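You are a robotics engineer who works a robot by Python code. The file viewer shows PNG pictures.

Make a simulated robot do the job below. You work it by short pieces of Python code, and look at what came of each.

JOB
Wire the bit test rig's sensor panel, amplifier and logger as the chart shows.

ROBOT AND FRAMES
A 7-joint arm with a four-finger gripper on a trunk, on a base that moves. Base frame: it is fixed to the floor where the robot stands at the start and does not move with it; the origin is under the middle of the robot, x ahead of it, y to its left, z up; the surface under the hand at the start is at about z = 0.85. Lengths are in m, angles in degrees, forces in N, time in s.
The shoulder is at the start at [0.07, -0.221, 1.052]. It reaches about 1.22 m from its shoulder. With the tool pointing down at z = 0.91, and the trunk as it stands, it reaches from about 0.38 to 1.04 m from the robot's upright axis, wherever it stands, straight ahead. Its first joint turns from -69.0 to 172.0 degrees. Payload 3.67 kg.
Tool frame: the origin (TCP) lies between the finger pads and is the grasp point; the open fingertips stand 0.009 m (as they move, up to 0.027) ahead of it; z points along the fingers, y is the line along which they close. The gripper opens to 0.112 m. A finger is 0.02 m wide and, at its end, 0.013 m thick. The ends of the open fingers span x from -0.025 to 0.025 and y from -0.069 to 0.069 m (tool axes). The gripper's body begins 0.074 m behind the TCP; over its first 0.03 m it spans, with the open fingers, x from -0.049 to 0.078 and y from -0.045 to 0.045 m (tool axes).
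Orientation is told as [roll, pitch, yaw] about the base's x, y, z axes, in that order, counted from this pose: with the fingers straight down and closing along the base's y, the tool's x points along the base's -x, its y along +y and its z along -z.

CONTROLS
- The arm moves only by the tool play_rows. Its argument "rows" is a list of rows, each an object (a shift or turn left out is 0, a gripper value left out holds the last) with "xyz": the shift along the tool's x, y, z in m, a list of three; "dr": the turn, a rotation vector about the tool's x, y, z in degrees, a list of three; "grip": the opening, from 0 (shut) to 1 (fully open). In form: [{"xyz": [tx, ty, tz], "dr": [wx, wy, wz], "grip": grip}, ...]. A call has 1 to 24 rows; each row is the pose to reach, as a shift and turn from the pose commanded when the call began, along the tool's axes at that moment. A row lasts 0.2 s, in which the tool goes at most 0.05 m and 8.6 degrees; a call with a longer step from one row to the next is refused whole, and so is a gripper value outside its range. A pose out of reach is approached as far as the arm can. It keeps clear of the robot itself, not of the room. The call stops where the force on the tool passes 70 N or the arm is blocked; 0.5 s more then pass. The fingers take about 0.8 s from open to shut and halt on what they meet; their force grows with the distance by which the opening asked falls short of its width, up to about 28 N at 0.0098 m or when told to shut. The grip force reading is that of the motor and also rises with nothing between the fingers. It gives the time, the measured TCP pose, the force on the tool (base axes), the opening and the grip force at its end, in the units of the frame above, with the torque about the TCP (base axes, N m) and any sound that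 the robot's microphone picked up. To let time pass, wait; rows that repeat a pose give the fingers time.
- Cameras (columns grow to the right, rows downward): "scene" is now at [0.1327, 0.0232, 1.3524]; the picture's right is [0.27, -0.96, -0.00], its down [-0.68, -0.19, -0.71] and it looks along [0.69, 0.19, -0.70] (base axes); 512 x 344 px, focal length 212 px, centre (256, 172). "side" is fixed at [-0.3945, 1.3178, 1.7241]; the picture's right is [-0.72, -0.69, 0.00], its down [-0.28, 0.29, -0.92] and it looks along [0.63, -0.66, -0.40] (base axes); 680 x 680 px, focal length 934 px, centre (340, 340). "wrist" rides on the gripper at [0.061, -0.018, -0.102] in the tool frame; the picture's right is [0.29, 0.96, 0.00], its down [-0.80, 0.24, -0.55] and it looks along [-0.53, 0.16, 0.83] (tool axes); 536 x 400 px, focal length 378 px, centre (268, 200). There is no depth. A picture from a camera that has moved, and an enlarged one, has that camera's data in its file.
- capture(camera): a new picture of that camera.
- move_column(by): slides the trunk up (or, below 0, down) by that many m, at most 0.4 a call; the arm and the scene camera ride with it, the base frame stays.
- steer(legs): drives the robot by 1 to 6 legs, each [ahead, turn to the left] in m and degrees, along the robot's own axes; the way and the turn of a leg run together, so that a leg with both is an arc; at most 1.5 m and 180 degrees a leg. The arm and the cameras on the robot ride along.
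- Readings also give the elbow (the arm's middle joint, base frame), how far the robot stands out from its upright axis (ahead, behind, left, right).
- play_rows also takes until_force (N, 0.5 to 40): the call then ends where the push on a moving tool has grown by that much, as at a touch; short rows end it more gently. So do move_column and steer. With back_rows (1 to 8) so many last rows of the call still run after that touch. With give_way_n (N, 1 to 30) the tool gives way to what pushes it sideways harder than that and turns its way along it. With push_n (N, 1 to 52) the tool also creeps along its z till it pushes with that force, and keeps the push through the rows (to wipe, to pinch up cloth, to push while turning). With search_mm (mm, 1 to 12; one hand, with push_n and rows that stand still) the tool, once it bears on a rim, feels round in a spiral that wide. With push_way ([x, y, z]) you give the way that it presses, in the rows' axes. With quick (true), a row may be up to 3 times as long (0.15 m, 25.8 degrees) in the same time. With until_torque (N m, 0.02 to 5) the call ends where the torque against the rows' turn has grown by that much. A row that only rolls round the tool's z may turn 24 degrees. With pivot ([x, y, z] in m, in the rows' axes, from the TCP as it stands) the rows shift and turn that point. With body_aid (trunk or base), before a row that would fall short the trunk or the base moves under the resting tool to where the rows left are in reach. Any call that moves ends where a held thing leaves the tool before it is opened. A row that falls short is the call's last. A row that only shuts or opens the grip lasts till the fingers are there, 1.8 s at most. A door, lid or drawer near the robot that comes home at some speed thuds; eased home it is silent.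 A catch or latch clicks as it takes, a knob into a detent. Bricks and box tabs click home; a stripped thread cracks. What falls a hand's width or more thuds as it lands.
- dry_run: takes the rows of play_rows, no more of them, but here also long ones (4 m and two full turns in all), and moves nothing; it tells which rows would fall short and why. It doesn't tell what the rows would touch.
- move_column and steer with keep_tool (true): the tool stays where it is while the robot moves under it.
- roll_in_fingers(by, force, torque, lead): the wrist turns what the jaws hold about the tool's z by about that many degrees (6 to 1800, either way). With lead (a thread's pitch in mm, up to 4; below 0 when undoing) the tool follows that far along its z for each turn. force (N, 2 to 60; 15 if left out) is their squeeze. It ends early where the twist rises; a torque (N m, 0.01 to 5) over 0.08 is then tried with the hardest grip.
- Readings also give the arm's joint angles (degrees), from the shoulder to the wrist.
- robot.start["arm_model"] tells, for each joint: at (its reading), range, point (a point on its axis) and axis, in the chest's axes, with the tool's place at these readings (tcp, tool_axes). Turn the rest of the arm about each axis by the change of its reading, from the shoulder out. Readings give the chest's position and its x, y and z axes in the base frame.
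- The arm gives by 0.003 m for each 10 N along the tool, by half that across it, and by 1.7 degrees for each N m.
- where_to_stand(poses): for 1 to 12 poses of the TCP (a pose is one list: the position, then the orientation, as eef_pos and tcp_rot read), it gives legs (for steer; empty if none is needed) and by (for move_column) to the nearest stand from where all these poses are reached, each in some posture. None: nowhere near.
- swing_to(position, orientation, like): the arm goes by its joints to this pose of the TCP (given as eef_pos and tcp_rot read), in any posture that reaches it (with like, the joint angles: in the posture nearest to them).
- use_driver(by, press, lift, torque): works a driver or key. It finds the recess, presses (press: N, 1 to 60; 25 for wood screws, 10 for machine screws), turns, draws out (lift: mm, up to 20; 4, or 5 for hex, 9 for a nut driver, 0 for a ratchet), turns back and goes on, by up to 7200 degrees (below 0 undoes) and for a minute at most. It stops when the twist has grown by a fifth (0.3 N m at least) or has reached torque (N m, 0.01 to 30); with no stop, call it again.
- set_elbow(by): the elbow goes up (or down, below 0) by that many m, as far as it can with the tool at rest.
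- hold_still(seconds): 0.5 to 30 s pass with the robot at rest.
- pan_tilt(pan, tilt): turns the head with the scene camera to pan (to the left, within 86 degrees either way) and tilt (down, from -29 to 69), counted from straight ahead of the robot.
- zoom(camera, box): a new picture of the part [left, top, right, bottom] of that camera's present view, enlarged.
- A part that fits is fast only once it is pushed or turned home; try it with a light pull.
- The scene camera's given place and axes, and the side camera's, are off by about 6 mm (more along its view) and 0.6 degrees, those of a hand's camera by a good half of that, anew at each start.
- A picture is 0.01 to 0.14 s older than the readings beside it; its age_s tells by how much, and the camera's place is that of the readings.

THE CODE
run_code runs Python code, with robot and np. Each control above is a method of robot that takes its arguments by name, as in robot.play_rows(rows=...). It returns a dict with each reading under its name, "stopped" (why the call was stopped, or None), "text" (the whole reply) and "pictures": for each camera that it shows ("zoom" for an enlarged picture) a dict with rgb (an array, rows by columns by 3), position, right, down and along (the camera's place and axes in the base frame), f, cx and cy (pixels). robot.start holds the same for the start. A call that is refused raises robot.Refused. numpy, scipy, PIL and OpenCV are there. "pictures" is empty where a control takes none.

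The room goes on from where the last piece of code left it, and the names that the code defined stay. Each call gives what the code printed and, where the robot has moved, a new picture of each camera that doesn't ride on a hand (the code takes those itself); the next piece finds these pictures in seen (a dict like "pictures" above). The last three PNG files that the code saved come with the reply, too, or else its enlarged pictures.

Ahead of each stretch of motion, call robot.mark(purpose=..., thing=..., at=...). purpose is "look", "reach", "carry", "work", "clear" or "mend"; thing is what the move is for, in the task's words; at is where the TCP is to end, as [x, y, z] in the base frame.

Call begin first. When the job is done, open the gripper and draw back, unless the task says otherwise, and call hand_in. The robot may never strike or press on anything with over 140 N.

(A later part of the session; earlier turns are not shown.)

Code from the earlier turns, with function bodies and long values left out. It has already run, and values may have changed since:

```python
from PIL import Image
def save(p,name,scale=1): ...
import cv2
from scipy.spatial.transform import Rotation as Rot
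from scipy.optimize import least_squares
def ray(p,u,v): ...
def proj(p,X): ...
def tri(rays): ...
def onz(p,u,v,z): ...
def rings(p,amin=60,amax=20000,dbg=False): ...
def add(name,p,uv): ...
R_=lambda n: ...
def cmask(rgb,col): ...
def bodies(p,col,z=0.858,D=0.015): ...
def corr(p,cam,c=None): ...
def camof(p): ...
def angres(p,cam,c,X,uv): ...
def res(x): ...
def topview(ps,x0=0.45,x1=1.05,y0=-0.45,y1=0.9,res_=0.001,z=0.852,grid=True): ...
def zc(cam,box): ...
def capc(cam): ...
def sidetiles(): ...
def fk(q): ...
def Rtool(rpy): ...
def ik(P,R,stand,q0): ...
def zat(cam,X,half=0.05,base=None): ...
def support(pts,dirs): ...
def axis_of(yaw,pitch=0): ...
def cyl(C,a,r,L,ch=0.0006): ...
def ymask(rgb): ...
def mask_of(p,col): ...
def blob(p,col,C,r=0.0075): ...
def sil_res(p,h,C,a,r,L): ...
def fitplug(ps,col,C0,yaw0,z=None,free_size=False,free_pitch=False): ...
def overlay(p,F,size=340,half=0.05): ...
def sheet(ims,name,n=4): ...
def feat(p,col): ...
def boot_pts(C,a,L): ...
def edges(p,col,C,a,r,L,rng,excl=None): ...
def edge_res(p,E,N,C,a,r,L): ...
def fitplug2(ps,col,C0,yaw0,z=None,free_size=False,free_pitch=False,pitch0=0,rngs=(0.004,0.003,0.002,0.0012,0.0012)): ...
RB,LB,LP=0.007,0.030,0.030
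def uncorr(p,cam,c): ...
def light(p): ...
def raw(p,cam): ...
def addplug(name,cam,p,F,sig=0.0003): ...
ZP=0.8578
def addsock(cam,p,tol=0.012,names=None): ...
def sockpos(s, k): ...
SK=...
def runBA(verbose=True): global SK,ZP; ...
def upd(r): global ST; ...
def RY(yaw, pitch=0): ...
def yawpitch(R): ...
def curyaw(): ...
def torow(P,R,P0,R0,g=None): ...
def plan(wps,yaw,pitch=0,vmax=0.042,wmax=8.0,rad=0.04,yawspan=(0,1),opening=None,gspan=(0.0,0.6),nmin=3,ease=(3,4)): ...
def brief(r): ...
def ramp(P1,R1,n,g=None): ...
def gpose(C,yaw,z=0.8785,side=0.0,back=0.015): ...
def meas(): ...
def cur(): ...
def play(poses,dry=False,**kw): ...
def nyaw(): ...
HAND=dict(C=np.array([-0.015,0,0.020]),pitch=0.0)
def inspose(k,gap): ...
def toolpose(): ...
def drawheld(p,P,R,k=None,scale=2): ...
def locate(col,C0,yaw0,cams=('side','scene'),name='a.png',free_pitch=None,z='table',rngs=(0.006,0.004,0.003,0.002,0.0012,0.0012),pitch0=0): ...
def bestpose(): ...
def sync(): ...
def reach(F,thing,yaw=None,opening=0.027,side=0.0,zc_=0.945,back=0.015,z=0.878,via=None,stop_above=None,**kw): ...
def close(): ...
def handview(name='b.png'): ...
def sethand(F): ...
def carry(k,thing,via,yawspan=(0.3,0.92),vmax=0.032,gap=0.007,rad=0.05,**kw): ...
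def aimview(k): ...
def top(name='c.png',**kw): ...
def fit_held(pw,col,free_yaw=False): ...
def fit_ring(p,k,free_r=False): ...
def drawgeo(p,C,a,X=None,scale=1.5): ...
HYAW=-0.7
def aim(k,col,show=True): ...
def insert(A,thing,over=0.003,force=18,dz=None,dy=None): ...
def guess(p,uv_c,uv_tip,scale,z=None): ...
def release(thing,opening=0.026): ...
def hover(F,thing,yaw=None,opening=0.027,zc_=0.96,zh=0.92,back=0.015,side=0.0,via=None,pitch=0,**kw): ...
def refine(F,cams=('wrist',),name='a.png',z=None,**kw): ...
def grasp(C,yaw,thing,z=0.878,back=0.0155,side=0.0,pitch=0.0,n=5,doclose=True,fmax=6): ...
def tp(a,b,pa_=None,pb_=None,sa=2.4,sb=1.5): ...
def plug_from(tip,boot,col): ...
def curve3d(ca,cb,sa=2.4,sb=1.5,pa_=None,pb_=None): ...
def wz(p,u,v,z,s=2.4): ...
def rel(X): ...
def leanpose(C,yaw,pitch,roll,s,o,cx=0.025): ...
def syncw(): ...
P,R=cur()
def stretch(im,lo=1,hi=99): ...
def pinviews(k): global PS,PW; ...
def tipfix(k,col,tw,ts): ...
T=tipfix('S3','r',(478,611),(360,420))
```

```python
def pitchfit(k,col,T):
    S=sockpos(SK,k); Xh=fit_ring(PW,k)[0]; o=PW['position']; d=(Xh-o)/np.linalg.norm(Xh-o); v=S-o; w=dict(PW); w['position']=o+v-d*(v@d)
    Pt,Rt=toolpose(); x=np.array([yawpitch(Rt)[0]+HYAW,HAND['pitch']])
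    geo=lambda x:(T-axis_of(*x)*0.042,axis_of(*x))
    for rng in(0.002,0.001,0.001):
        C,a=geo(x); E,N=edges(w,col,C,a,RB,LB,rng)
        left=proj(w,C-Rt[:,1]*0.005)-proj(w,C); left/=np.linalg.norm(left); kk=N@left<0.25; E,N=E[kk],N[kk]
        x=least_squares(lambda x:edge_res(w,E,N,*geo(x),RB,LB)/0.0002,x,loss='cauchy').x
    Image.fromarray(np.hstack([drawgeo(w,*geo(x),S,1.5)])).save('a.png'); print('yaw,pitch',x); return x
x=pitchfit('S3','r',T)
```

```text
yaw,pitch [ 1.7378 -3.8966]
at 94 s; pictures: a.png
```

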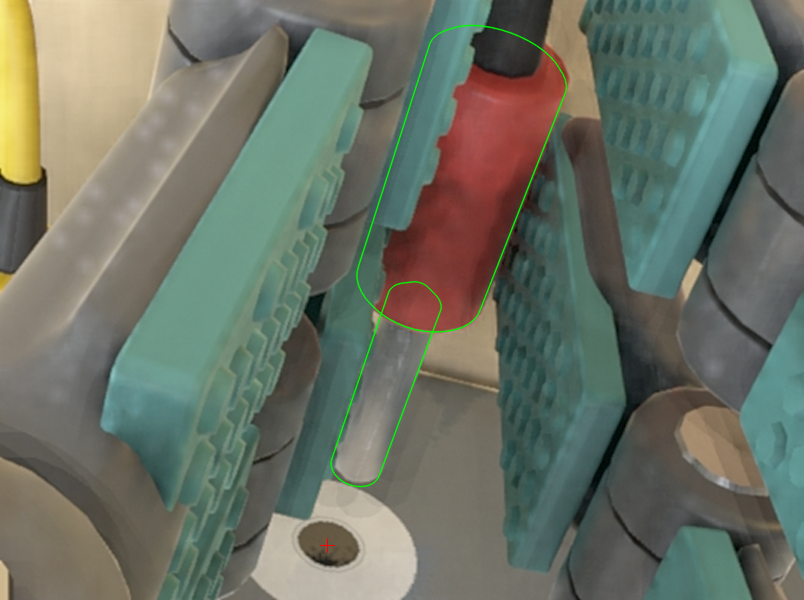

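```python
def insert2(k,T,dpitch,thing,over=0.003,force=18):
    sync(); P,R=cur(); S=sockpos(SK,k); an=axis_of(nyaw()); e1=np.cross([0,0,1.],an)
    gap=(S-T)@an-0.003; Rr=Rot.from_rotvec(-e1*np.radians(dpitch)).as_matrix()
    Tb=P+R@HAND['C']+R@axis_of(180,-HAND['pitch'])*0.042    # lever from the TCP to the tip
    lever=Tb-P; c=(S-T)-an*((S-T)@an); P1=P+lever+c-Rr@lever; R1=Rr@R
    D=gap+LP+over; robot.mark(purpose='work',thing=thing,at=list(P1+an*(D-over)))
    first=max(0.0,min(0.003,gap-0.003)); n=int(np.ceil((D-first)/0.0048))
    Rh=Rot.from_rotvec(-e1*np.radians(dpitch/2)).as_matrix()@R
    pp=[((P+P1)/2+an*first/2,Rh,None),(P1+an*first,R1,None)]+[(P1+an*(first+(D-first)*(i+1)/n),R1,None) for i in range(n)]+[(P1+an*D,R1,None)]
    r=play(pp,until_force=force); print('went %.4f of %.4f'%((bestpose()[0]-P1)@an,D-over)); return r
HAND['pitch']=-5
print(axis_of(180,-HAND['pitch']))
r=insert2('S3',T,5,'push red plug into SENSOR BENDING')
handview('b.png')
pa=zc('side',[150,370,270,460]); save(pa,'a.png',1.5)
```

```text
[-0.9962  0.      0.0872]
t 96.0 pos [0.9581, 0.4746, 0.9109] rot [-0.2, -4.2, 1.4] F [-9.1, -0.1, -2.2] T [0.0, 0.33, 0.03] open 0.0147 gf 27.2 stop None
    joint angles: [131.4, -1.5, -7.8, 75.8, 6.0, -52.4, 26.2] | joints allow a turn about the tool's z of: [170.0, -230.0] | heard: snap
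went 0.0390 of 0.0374
at 96 s; pictures: scene, side, b.png, a.png
```

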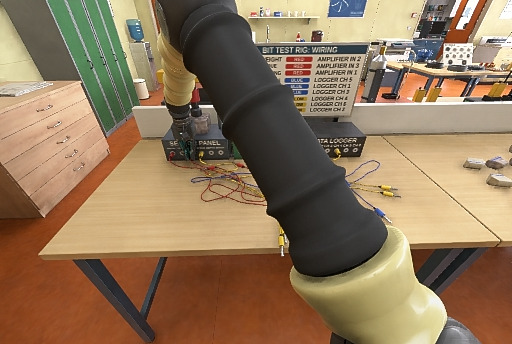

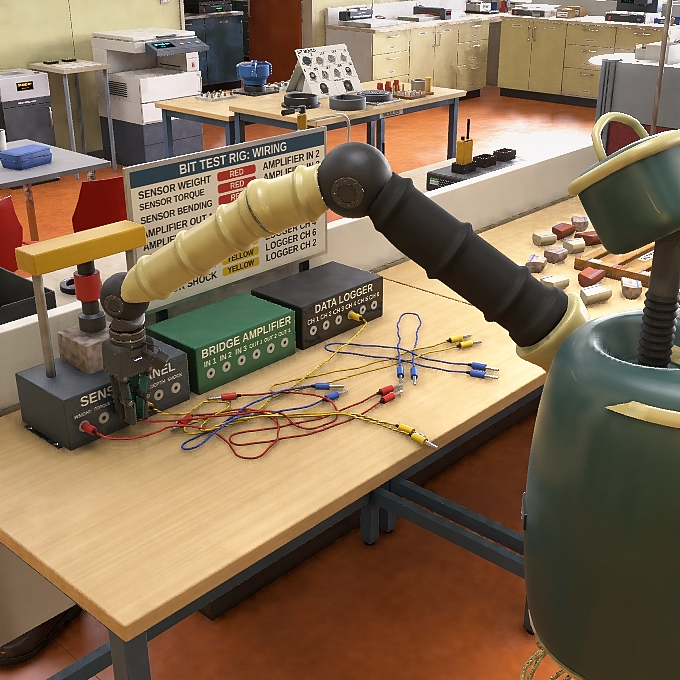

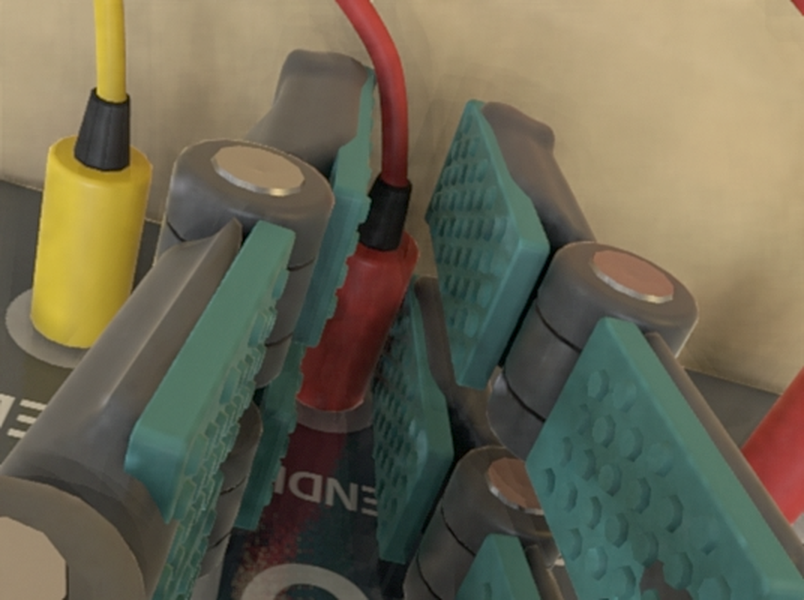

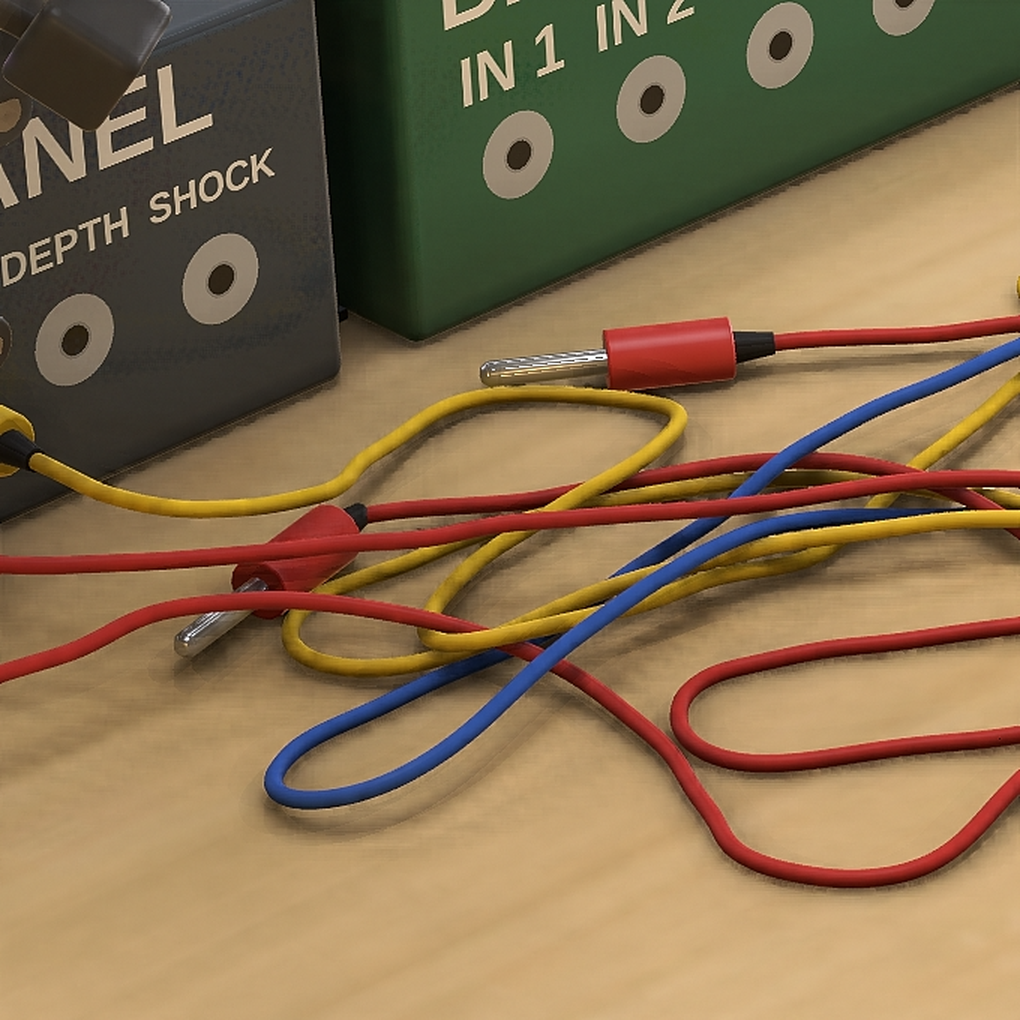

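```python
C,yw=guess(pa,(670,353),(484,374),1.5); print(C,yw)
F=locate('r',C,yw,cams=('side',),name='c.png',rngs=(0.003,0.002,0.0012))
release('red plug in SENSOR BENDING',0.024)
r=hover(F,'second red lead, second plug (for AMPLIFIER IN 1)',opening=0.025,zh=0.925,via=[[0.925,0.42,0.962]])
G=refine(F,rngs=(0.004,0.003,0.002,0.0012)); save(capc('wrist'),'b.png',1.6)
```

```text
[0.9342 0.2623 0.8569] 57.75836189674002
r [0.9338 0.2625 0.8569] yaw 58.6 pitch 0.0 rms 0.04 [72]
t 96.8 pos [0.9602, 0.4741, 0.9105] rot [-0.1, -4.5, 1.4] F [-1.4, -0.2, 0.2] T [-0.04, -0.01, -0.04] open 0.0236 gf 0.4 stop None
    joint angles: [131.3, -1.6, -8.0, 75.8, 5.9, -52.0, 26.3] | joints allow a turn about the tool's z of: [170.0, -230.0]
t 99.6 pos [0.9284, 0.2484, 0.9231] rot [0.0, 0.3, 58.2] F [-0.6, 0.1, 0.5] T [0.0, -0.03, -0.03] open 0.0246 gf 0.0 stop None
    joint angles: [145.6, 21.3, -4.5, 94.6, -19.6, -50.0, -26.6] | joints allow a turn about the tool's z of: [250.0, -170.0]
refined [0.9333 0.2623 0.8569] yaw 69.7 pitch 0.0 rms 0.17 [44] shift [-0.0005 -0.0001  0.    ] in tool [-0.0148  0.0025  0.0671]
at 100 s; pictures: scene, side, c.png, a.png, b.png
```

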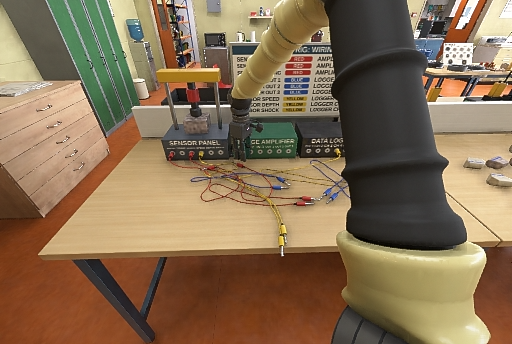

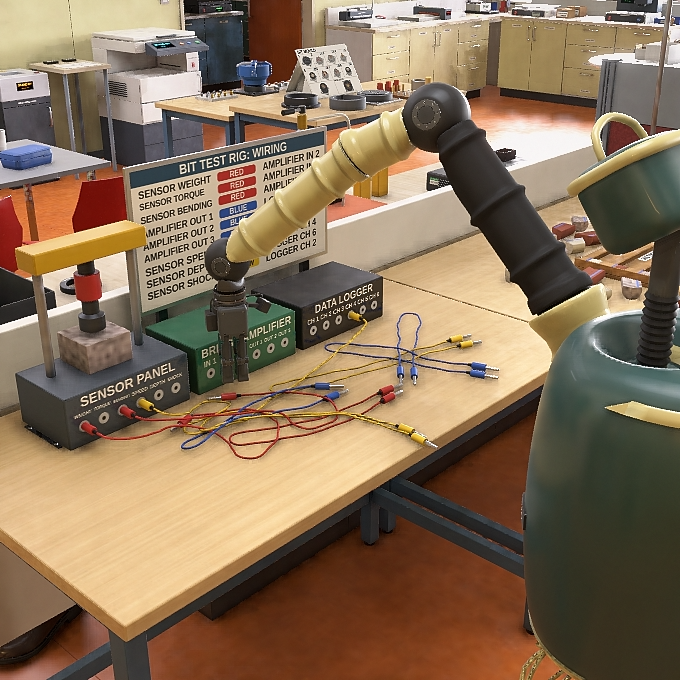

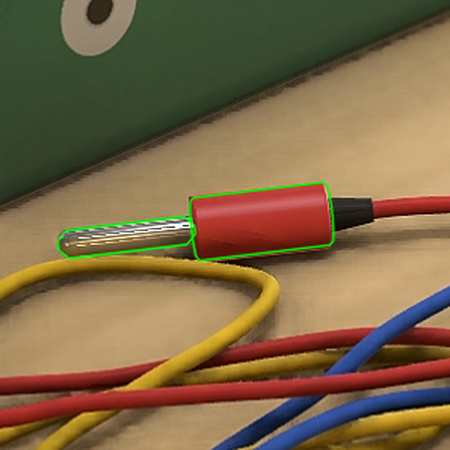

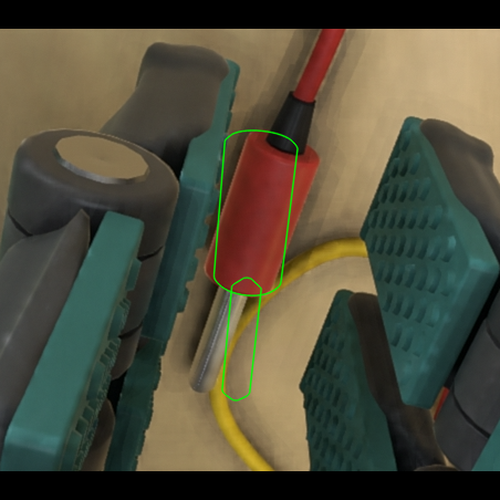

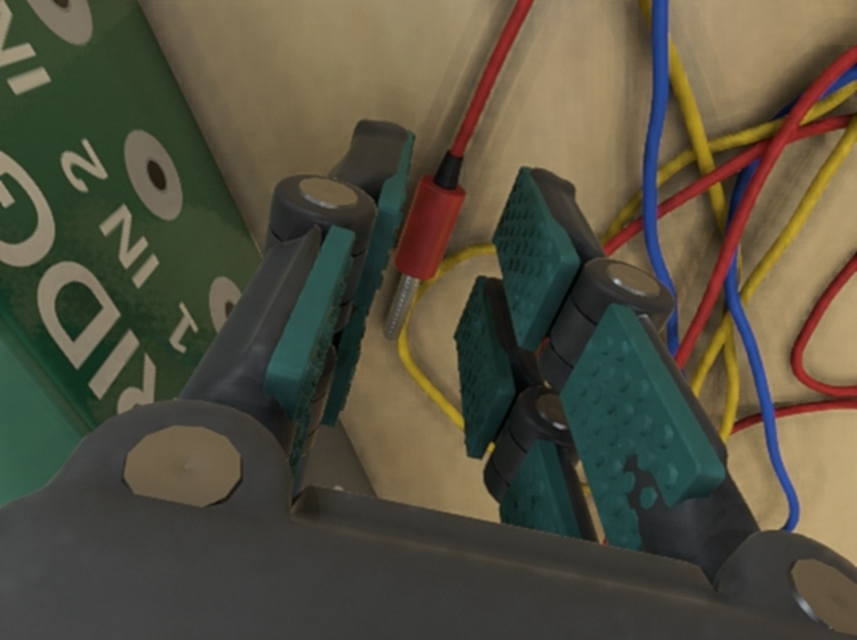

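```python
def coarse(p,col,C,yaw,rng=0.007):
    Fm=np.clip(feat(p,col),0,None); m=mask_of(p,col).astype(np.float32); a=axis_of(yaw)
    hull=cv2.convexHull((proj(p,cyl(C,a,RB,LB))).astype(np.int32)); s=p['f']/((C-p['position'])@p['along'])
    T=np.zeros(m.shape,np.uint8); cv2.fillConvexPoly(T,hull,1); k=max(3,int(0.003*s)|1)
    ring=cv2.dilate(T,np.ones((k,k),np.uint8))-T
    yi,xi=np.nonzero(T); yo,xo=np.nonzero(ring); yi,xi,yo,xo=yi[::5],xi[::5],yo[::3],xo[::3]; H,W_=m.shape; best=(-9,0,0); n=int(rng*s); st=max(1,n//14)
    for dy in range(-n,n+1,st):
        for dx in range(-n,n+1,st):
            sc=m[np.clip(yi+dy,0,H-1),np.clip(xi+dx,0,W_-1)].mean()-0.5*m[np.clip(yo+dy,0,H-1),np.clip(xo+dx,0,W_-1)].mean()
            if sc>best[0]: best=(sc,dx,dy)
    u,v=proj(p,C); return onz(p,u+best[1],v+best[2],C[2])
def refine(F,name='a.png',pitch0=0):
    p=zat('wrist',F['C']+axis_of(F['yaw'])*0.006,0.045)
    C=coarse(p,F['col'],F['C'],F['yaw'])
    G=fitplug2([p],F['col'],C,F['yaw'],z=F['C'][2],rngs=(0.0015,0.0012,0.001),pitch0=pitch0); G.pop('H')
    Pt,Rt=toolpose(); sheet([overlay(p,G,600,0.05)],name,1); G['p']=p
    G['C']=G['C']-Rt[:,1]*0.0015; G['Pt']=Pt
    # bring into the frame of the blended pose
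    Pb,Rb=bestpose(); G['Cw']=G['C'].copy(); G['C']=G['C']+np.r_[(Pb-Pt)[:2],0]
    print('refined',G['C'],'yaw %.1f rms %.2f'%(G['yaw'],G['rms']),G['n'],'shift',G['C']-F['C'],'in tool',Rb.T@(G['C']-Pb)); return G
G=refine(F); W=capc('wrist'); a=axis_of(G['yaw']); e=np.cross([0,0,1.],a)
for q in [(490,247),(460,256),(435,275),(412,305)]:
    X=onz(W,q[0]/1.6,q[1]/1.6,0.853)-G['Cw']-e*0.0015; print(round(X@a*1000,1),round(X@e*1000,1))
```

```text
refined [0.9339 0.2618 0.8569] yaw 59.8 rms 0.22 [77] shift [ 0.0001 -0.0006  0.    ] in tool [-0.0147  0.0018  0.0671]
2.7 21.3
8.5 12.8
17.6 6.8
31.3 2.3
at 100 s; pictures: a.png
```

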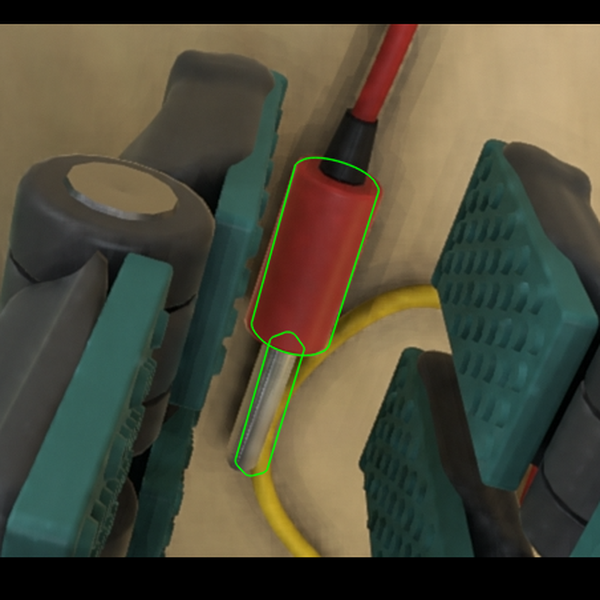

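```python
ok=grasp(G['C'],59,'second red lead, second plug (for AMPLIFIER IN 1)',back=0.0195,side=-0.0025,z=0.8785)
handview('b.png')
if ok:
    P,R=cur()
    r=carry('A1','second red lead, second plug to AMPLIFIER IN 1',[[P[0]-0.006,P[1],0.91]],yawspan=(0.3,0.85),vmax=0.02,rad=0.02)
    A=aim('A1','r')
```

```text
t 101.0 pos [0.9239, 0.2449, 0.8817] rot [0.1, -0.2, 59.1] F [-0.1, -0.4, 4.1] T [0.12, 0.04, -0.01] open 0.0246 gf 0.0 stop None
    joint angles: [143.0, 22.1, -4.7, 96.2, -20.4, -45.4, -27.1] | joints allow a turn about the tool's z of: [260.0, -170.0]
plug in tool [-0.02   -0.0006  0.0246]
t 101.7 pos [0.9249, 0.2449, 0.8798] rot [0.2, -0.3, 59.2] F [-1.9, -0.4, 3.4] T [0.09, 0.02, 0.01] open 0.0147 gf 28.0 stop None
    mean force: [-0.99, -0.85, 3.26] | joint angles: [143.0, 22.2, -4.5, 96.2, -20.3, -45.4, -27.2] | joints allow a turn about the tool's z of: [260.0, -170.0]
hand {'C': array([-0.0194,  0.    ,  0.0238]), 'pitch': 0.0}
t 104.5 pos [0.9223, 0.2578, 0.9127] rot [-0.1, -0.3, 1.2] F [0.6, -1.2, 0.5] T [-0.04, 0.05, -0.03] open 0.0147 gf 28.0 stop None
    joint angles: [143.1, 9.5, -14.7, 95.7, 1.6, -46.0, 15.2] | joints allow a turn about the tool's z of: [200.0, -230.0]
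held [-0.0192  0.0014] 40 0.08 ring [ 0.0014 -0.0012] 50 | dy 0.0004 (model 0.0005) dz -0.0003 gap 0.0062 yaw/pitch [1.2 0.3]
at 105 s; pictures: scene, side, b.png, a.png
```

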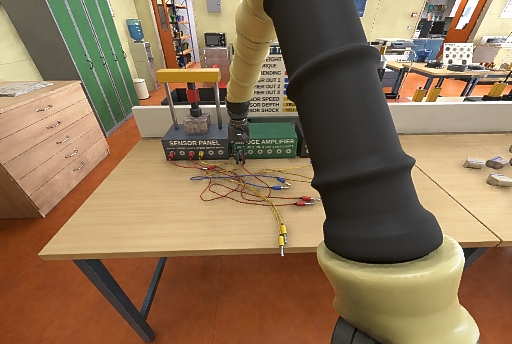

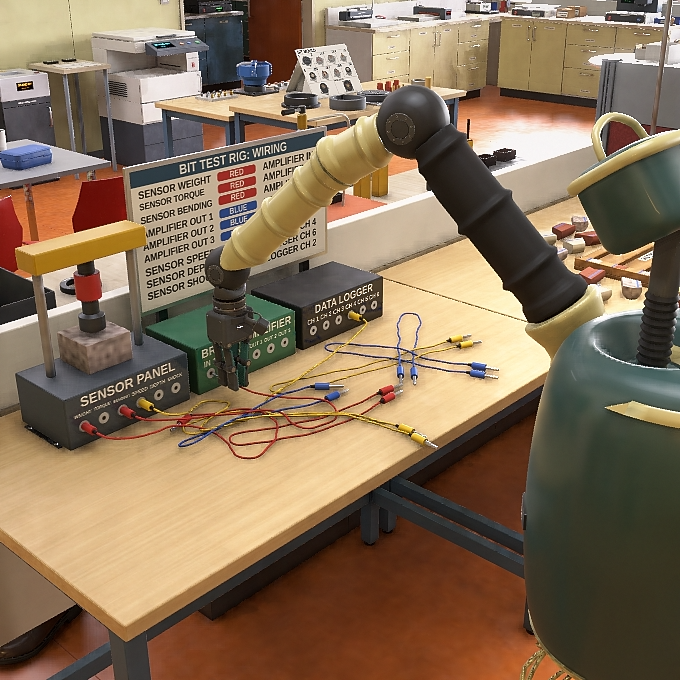

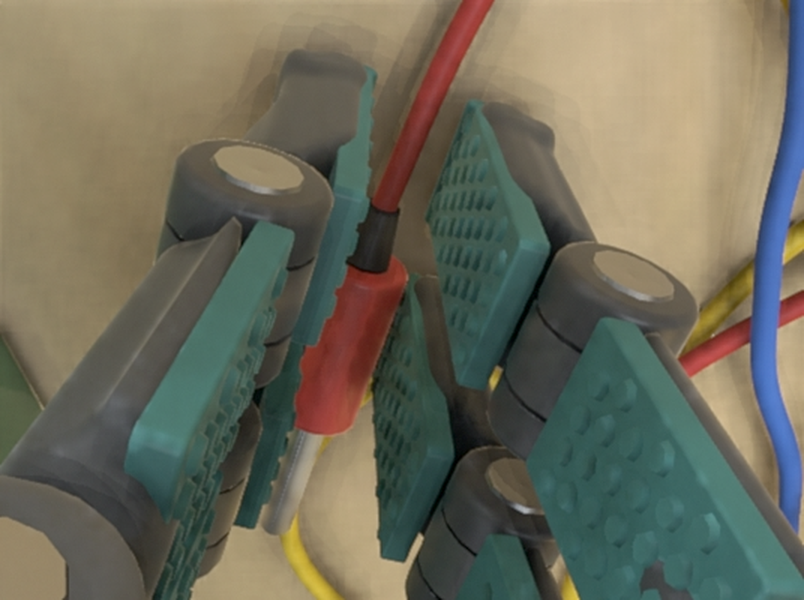

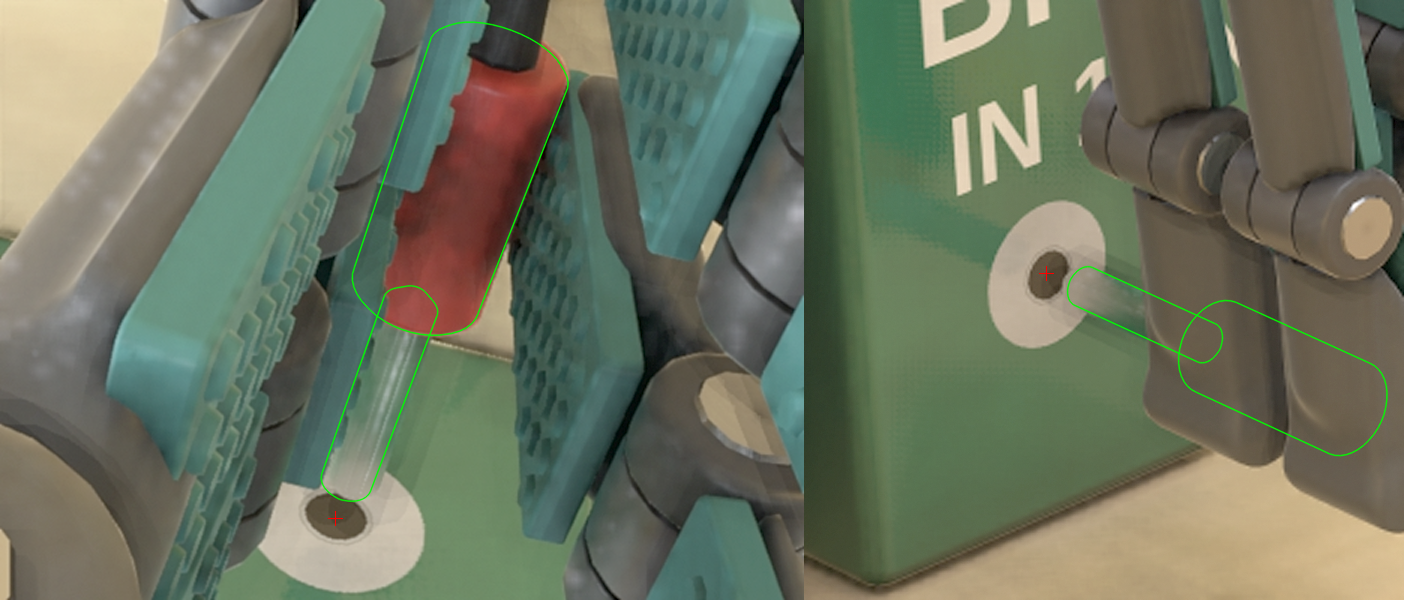

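```python
r=insert(A,'push red plug into AMPLIFIER IN 1')
handview('b.png')
pa=zc('side',[120,380,233,470]); save(pa,'a.png',1.5)
pc=zc('scene',[160,140,245,197]); save(pc,'c.png',2.5)
```

```text
t 106.8 pos [0.9585, 0.2591, 0.9125] rot [-0.2, 0.2, 0.9] F [-8.6, -2.0, 1.8] T [-0.04, 0.15, -0.12] open 0.0147 gf 28.2 stop None
    joint angles: [140.0, 10.9, -14.7, 89.6, 1.5, -49.5, 14.8] | joints allow a turn about the tool's z of: [200.0, -230.0] | heard: snap
went 0.0362 of 0.0362
at 107 s; pictures: scene, side, b.png, a.png, c.png
```

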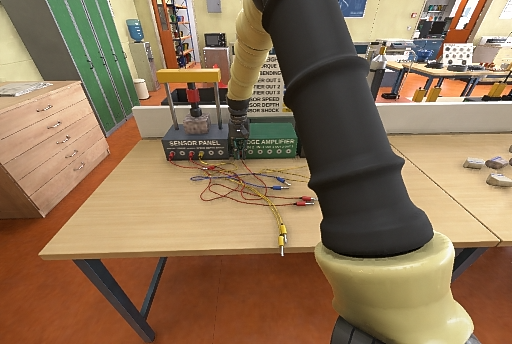

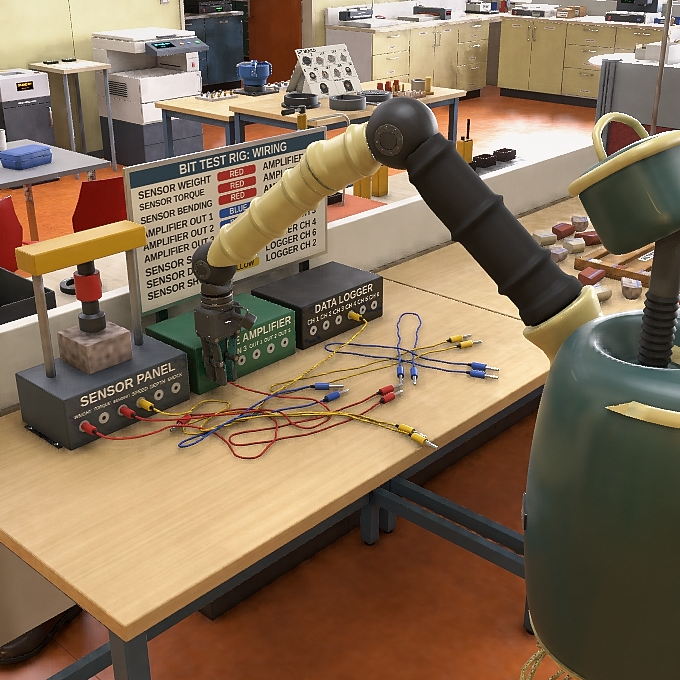

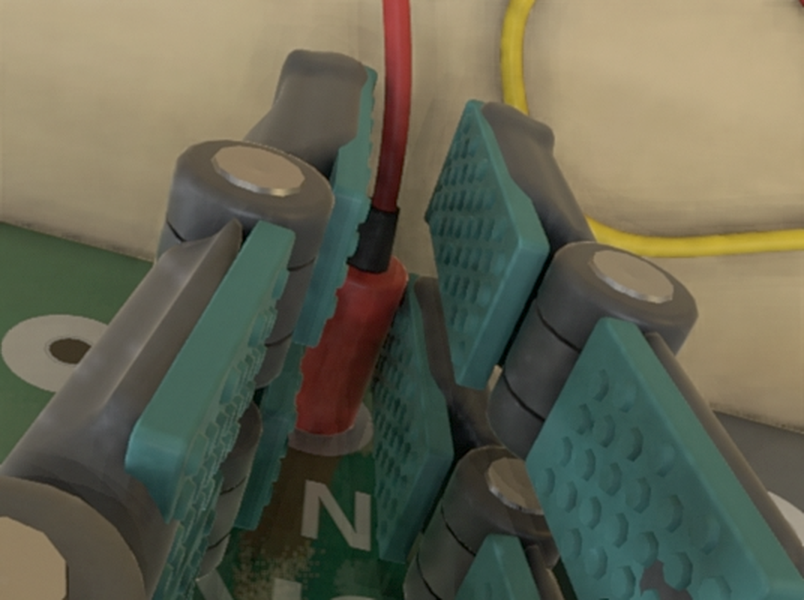

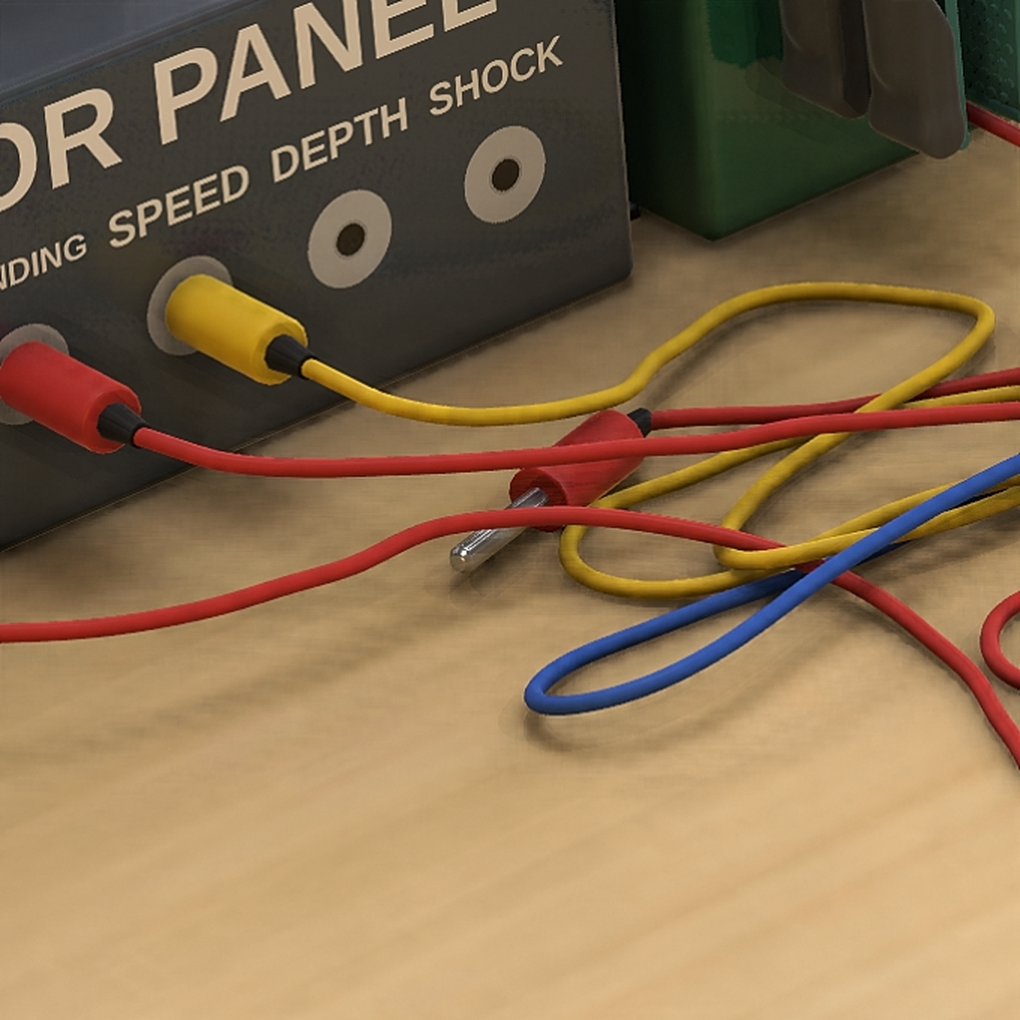

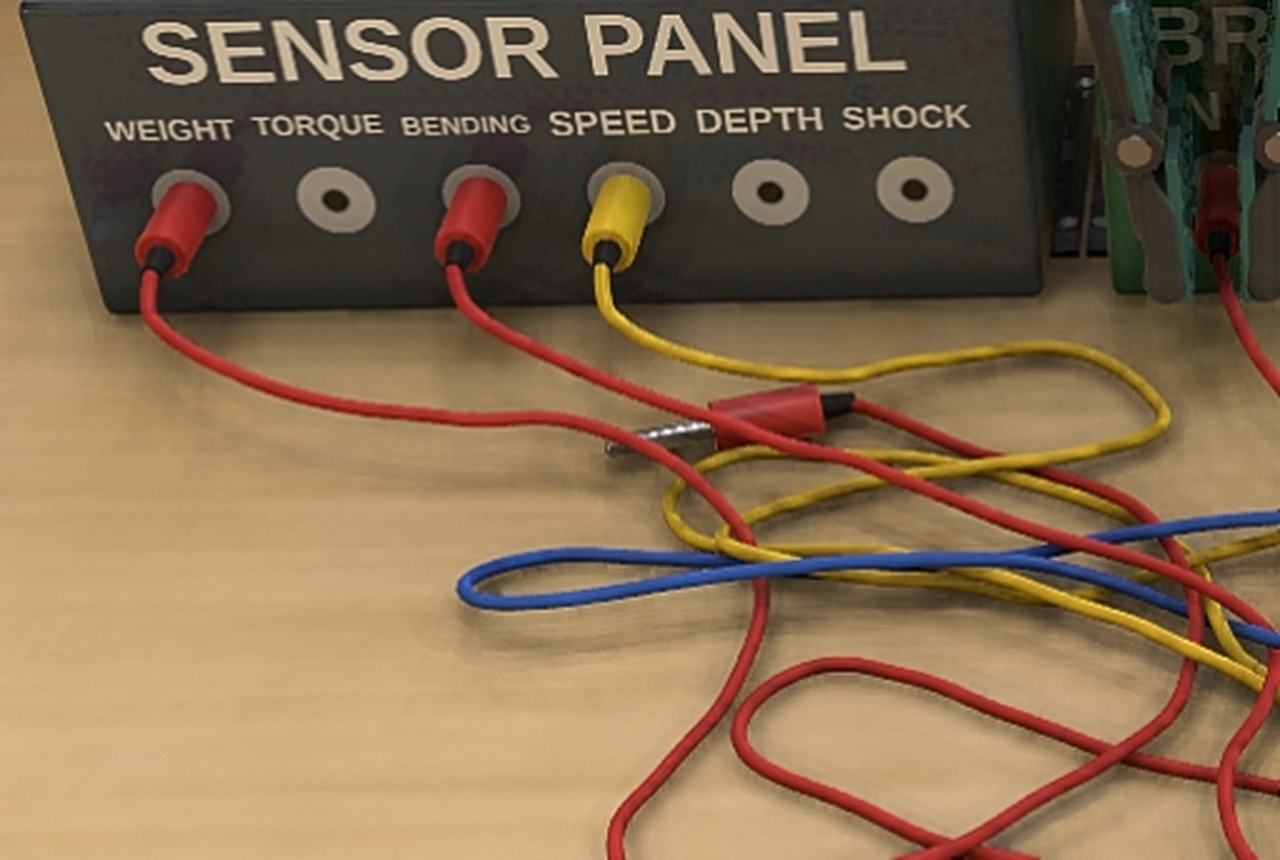

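```python
K=dict(pa_=pc,pb_=pa,sa=2.5,sb=1.5)
t,e1=tp((611,448),(462,558),**K); b,e2=tp((852,402),(645,418),**K); print(t,b,e1,e2); F=plug_from(t,b,'r')
a=axis_of(F['yaw']); e=np.cross([0,0,1.],a)
def curve(ca,cb,C,a,pa_,pb_,sa,sb):
    cb=np.array(cb,float); t=np.linspace(0,len(cb)-1,300); cb=np.stack([np.interp(t,np.arange(len(cb)),cb[:,k]) for k in(0,1)],1); e=np.cross([0,0,1.],a)
    for q in ca:
        rs=[tp(q,b,pa_,pb_,sa,sb) for b in cb]; X,er=min(rs,key=lambda r:r[1]); print('  ',X,'s %.0f l %.0f h %.0f'%((X-C)@a*1e3,(X-C)@e*1e3,(X[2]-0.85)*1e3),er)
print('R2a'); curve([(490,328),(580,374),(680,408),(760,437),(850,460),(930,495),(1020,528)],[(140,438),(190,456),(260,467),(400,465),(560,455),(700,441),(800,425),(900,414),(1020,411)],F['C'],a,**K)
print('R1a'); curve([(500,420),(580,425),(650,452),(710,497)],[(200,612),(300,580),(380,556),(440,528),(520,517),(600,517),(700,533),(770,546)],F['C'],a,**K)
print('Y1a'); curve([(640,340),(720,366),(800,376),(880,369),(960,354),(1050,347)],[(310,368),(380,402),(460,416),(550,412),(620,394),(650,362),(720,314),(800,291),(900,294)],F['C'],a,**K)
print('Y2'); curve([(710,462),(770,450),(860,454),(940,462)],[(568,560),(585,520),(620,498),(700,470),(780,444),(900,410),(1020,392)],F['C'],a,**K)
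print('R1b'); curve([(900,422),(960,448),(1040,474)],[(650,420),(750,415),(850,405),(950,388),(1020,376)],F['C'],a,**K)
```

```text
[0.9051 0.4268 0.857 ] [0.9257 0.3631 0.8576] 0.5 0.3
len 0.0670 [0.9179 0.3873 0.8574] yaw 108.0 pitch -0.4
R2a
   [0.9227 0.4593 0.8851] s 67 l -27 h 35 0.0
   [0.9044 0.4313 0.8819] s 46 l -1 h 32 0.1
   [0.896  0.4034 0.8761] s 22 l 16 h 26 0.1
   [0.8845 0.3802 0.8742] s 3 l 34 h 24 0.0
   [0.8778 0.3555 0.8711] s -18 l 48 h 21 0.1
   [0.8621 0.3323 0.8706] s -35 l 70 h 21 0.0
   [0.8636 0.3097 0.8602] s -57 l 76 h 10 2.8
R1a
   [0.9011 0.4544 0.8692] s 69 l -5 h 19 0.0
   [0.8966 0.4315 0.8703] s 49 l 7 h 20 0.0
   [0.8876 0.4112 0.8675] s 32 l 21 h 17 0.0
   [0.8736 0.3933 0.8624] s 19 l 40 h 12 0.1
Y1a
   [0.9204 0.418  0.8823] s 28 l -12 h 32 0.1
   [0.9181 0.3966 0.8749] s 9 l -3 h 25 0.0
   [0.9212 0.3756 0.8694] s -12 l 0 h 19 0.0
   [0.9573 0.3604 0.8475] s -38 l -29 h -2 0.0
   [1.003  0.3444 0.8227] s -67 l -68 h -27 0.0
   [1.0429 0.322  0.7988] s -101 l -99 h -51 0.0
Y2
   [0.9013 0.3992 0.8543] s 16 l 12 h 4 0.0
   [0.9083 0.3839 0.8532] s -0 l 10 h 3 0.2
   [0.9461 0.3671 0.8252] s -28 l -21 h -25 0.0
   [0.9753 0.3493 0.8015] s -54 l -43 h -48 0.0
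R1b
   [0.9189 0.3489 0.8551] s -37 l 11 h 5 0.0
   [0.9063 0.3308 0.8548] s -50 l 28 h 5 0.0
   [0.8927 0.3073 0.8554] s -68 l 49 h 5 0.0
at 107 s; pictures: none, as the robot has not moved
```

```python
F['C'][2]=ZP
release('red plug in AMPLIFIER IN 1',0.025)
r=hover(F,'first red lead, second plug (for AMPLIFIER IN 2)',opening=0.03,zh=0.935,zc_=0.955,back=0.019)
qa=zc('wrist',[130,0,430,300]); save(qa,'a.png',2.4)
qb=zc('side',[130,375,243,465]); save(qb,'b.png',1.5)
```

```text
t 107.4 pos [0.9579, 0.2604, 0.9126] rot [-0.2, -0.3, 0.9] F [0.2, 0.1, -1.2] T [-0.01, 0.01, 0.02] open 0.0244 gf 0.1 stop None
    joint angles: [140.2, 10.7, -14.8, 89.9, 1.5, -48.8, 14.9] | joints allow a turn about the tool's z of: [200.0, -230.0]
t 111.5 pos [0.9239, 0.3696, 0.9339] rot [0.0, 0.1, 107.6] F [0.2, -0.2, 0.3] T [0.02, 0.02, 0.01] open 0.0296 gf 0.0 stop None
    joint angles: [139.2, 22.4, 11.5, 87.6, -29.7, -56.6, -61.0] | joints allow a turn about the tool's z of: [260.0, -130.0]
at 111 s; pictures: scene, side, a.png, b.png
```

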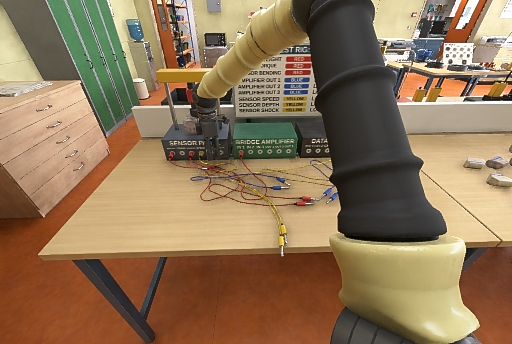

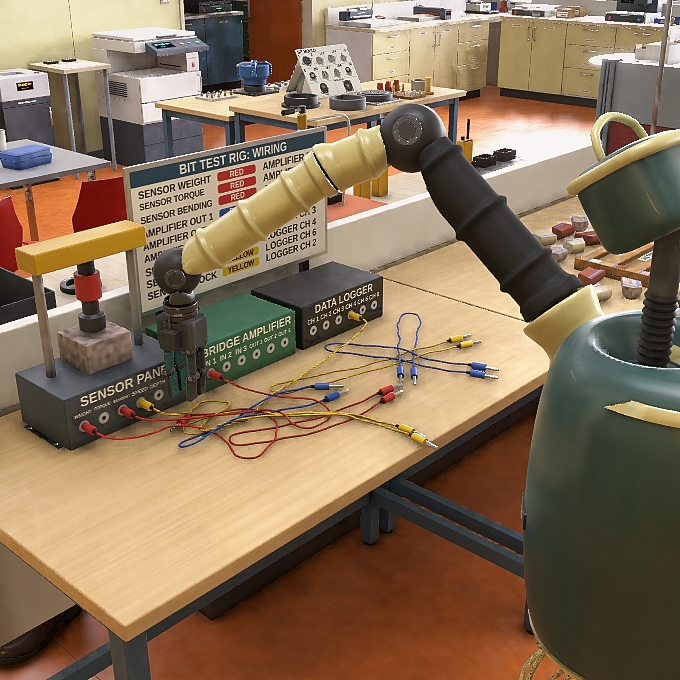

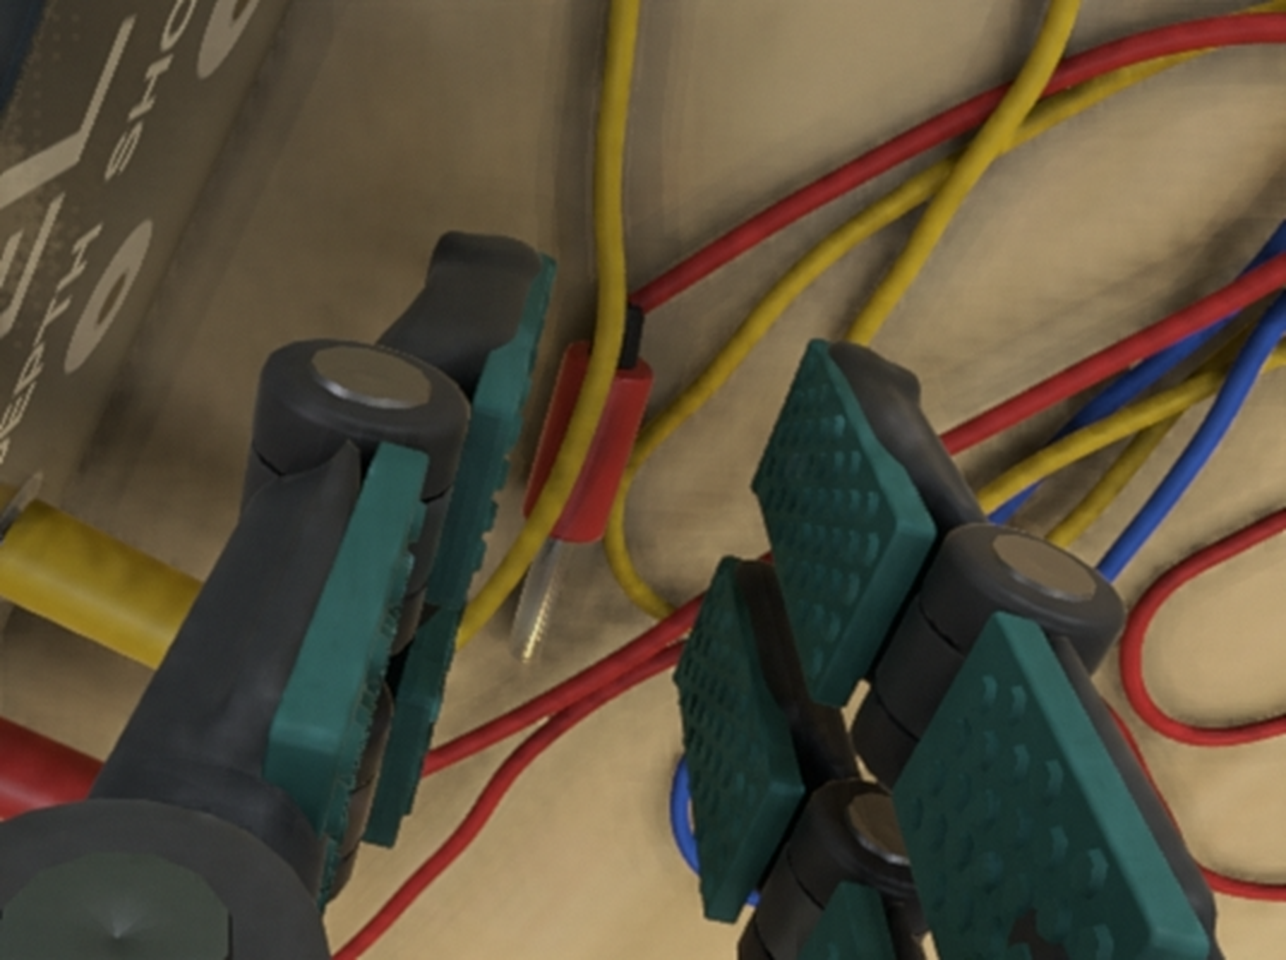

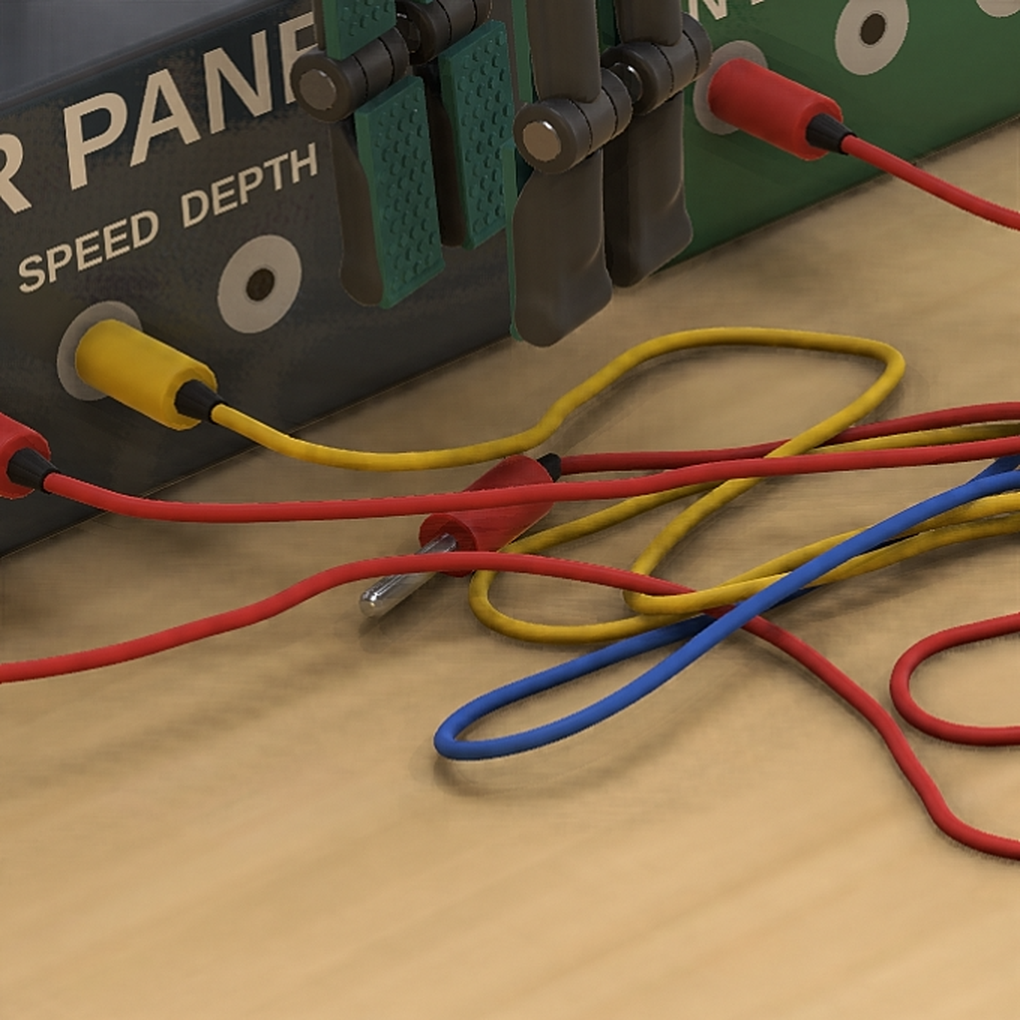

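```python
Pt,Rt=toolpose(); Pb,Rb=bestpose(); print(Pt,Pb,cur()[0])
t=onz(qa,527/2.4,646/2.4,ZP); rr=onz(qa,611/2.4,362/2.4,ZP); d=t-rr; yw=np.degrees(np.arctan2(d[1],d[0])); print(np.linalg.norm(d),yw)
G=fitplug2([qa],'r',t-axis_of(yw)*0.042,yw,z=ZP,rngs=(0.0012,0.001)); G.pop('H'); print(G['C'],G['yaw'],G['rms'])
sheet([overlay(qa,G,600,0.05)],'a.png',1)
Cw=G['C'].copy(); a=axis_of(G['yaw'])
# wrist picture shifted so that the plug sits where side and scene put it
qa2=dict(qa); qa2['position']=qa['position']+np.r_[(F['C']-Cw)[:2],0]
print('Y1a'); curve([(622,30),(610,150),(611,280),(603,370),(578,445),(540,520),(500,585),(465,632)],[(218,412),(290,447),(370,462),(450,457),(530,440),(565,405),(620,367),(680,340),(760,336),(850,345),(895,355)],F['C'],a,qa2,qb,2.4,1.5)
C1b=Cw-Rt[:,1]*0.0015+np.r_[(Pb-Pt)[:2],0]; print(C1b,F['C'])
```

```text
[0.9213 0.3698 0.9345] [0.9226 0.3697 0.9342] [0.9234 0.3691 0.935 ]
0.05632773182581964 108.97410447451368
[0.9152 0.3861 0.8569] 108.98611730498622 0.01685525974147222
Y1a
   [0.9487 0.3337 0.8576] s -61 l -12 h 8 0.1
   [0.9414 0.3468 0.8606] s -46 l -9 h 11 0.1
   [0.9314 0.361  0.864 ] s -29 l -4 h 14 0.0
   [0.925  0.3722 0.8667] s -17 l -2 h 17 0.1
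   [0.9221 0.3832 0.8702] s -5 l -3 h 20 0.1
   [0.9207 0.3959 0.8737] s 7 l -5 h 24 0.2
   [0.9204 0.4071 0.8776] s 18 l -9 h 28 0.2
   [0.9212 0.4159 0.8808] s 26 l -12 h 31 0.2
[0.9179 0.3864 0.8569] [0.9179 0.3873 0.8569]
at 111 s; pictures: a.png
```

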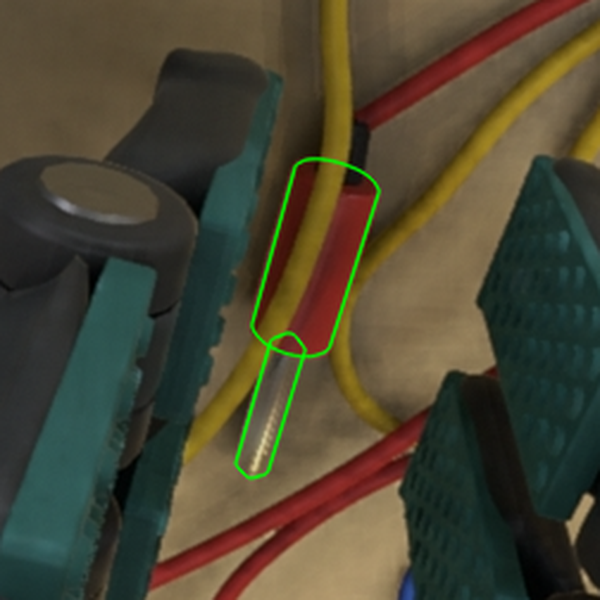

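```python
sync(); P,R=cur(); yaw=108.5; a=axis_of(yaw); e=np.cross([0,0,1.],a); Rg=RY(yaw)
C1b=np.array([0.9179,0.3866,ZP]); B0=C1b-a*0.017
at=lambda l,h:np.r_[(B0+e*l)[:2],0.877+h]
robot.mark(purpose='reach',thing='first red lead, second plug: brush the yellow cable off it',at=list(at(0,0.002)))
pp=[(at(0.007,0.051),Rg,0.015/0.112),(at(0.015,0.041),Rg,0.003/0.112),(at(0.0165,0.027),Rg,None),(at(0.0165,0.0175),Rg,None),(at(0.014,0.0158),Rg,None),
    (at(0.009,0.0158),Rg,0.007/0.112),(at(0.003,0.0158),Rg,0.013/0.112),(at(-0.002,0.0158),Rg,0.02/0.112),(at(-0.002,0.0158),Rg,0.025/0.112),(at(-0.002,0.0158),Rg,None)]
r=play(pp)
handview('a.png'); qb=zc('side',[130,375,243,465]); save(qb,'b.png',1.2)
```

```text
t 113.5 pos [0.927, 0.3699, 0.8933] rot [0.4, 0.1, 108.7] F [-0.1, 0.0, 0.6] T [0.0, -0.04, 0.0] open 0.0251 gf 0.0 stop None
    mean force: [-0.11, -0.13, -0.04] | joint angles: [136.2, 22.4, 11.4, 87.8, -30.4, -53.7, -61.7] | joints allow a turn about the tool's z of: [280.0, -130.0]
at 114 s; pictures: scene, side, a.png, b.png
```

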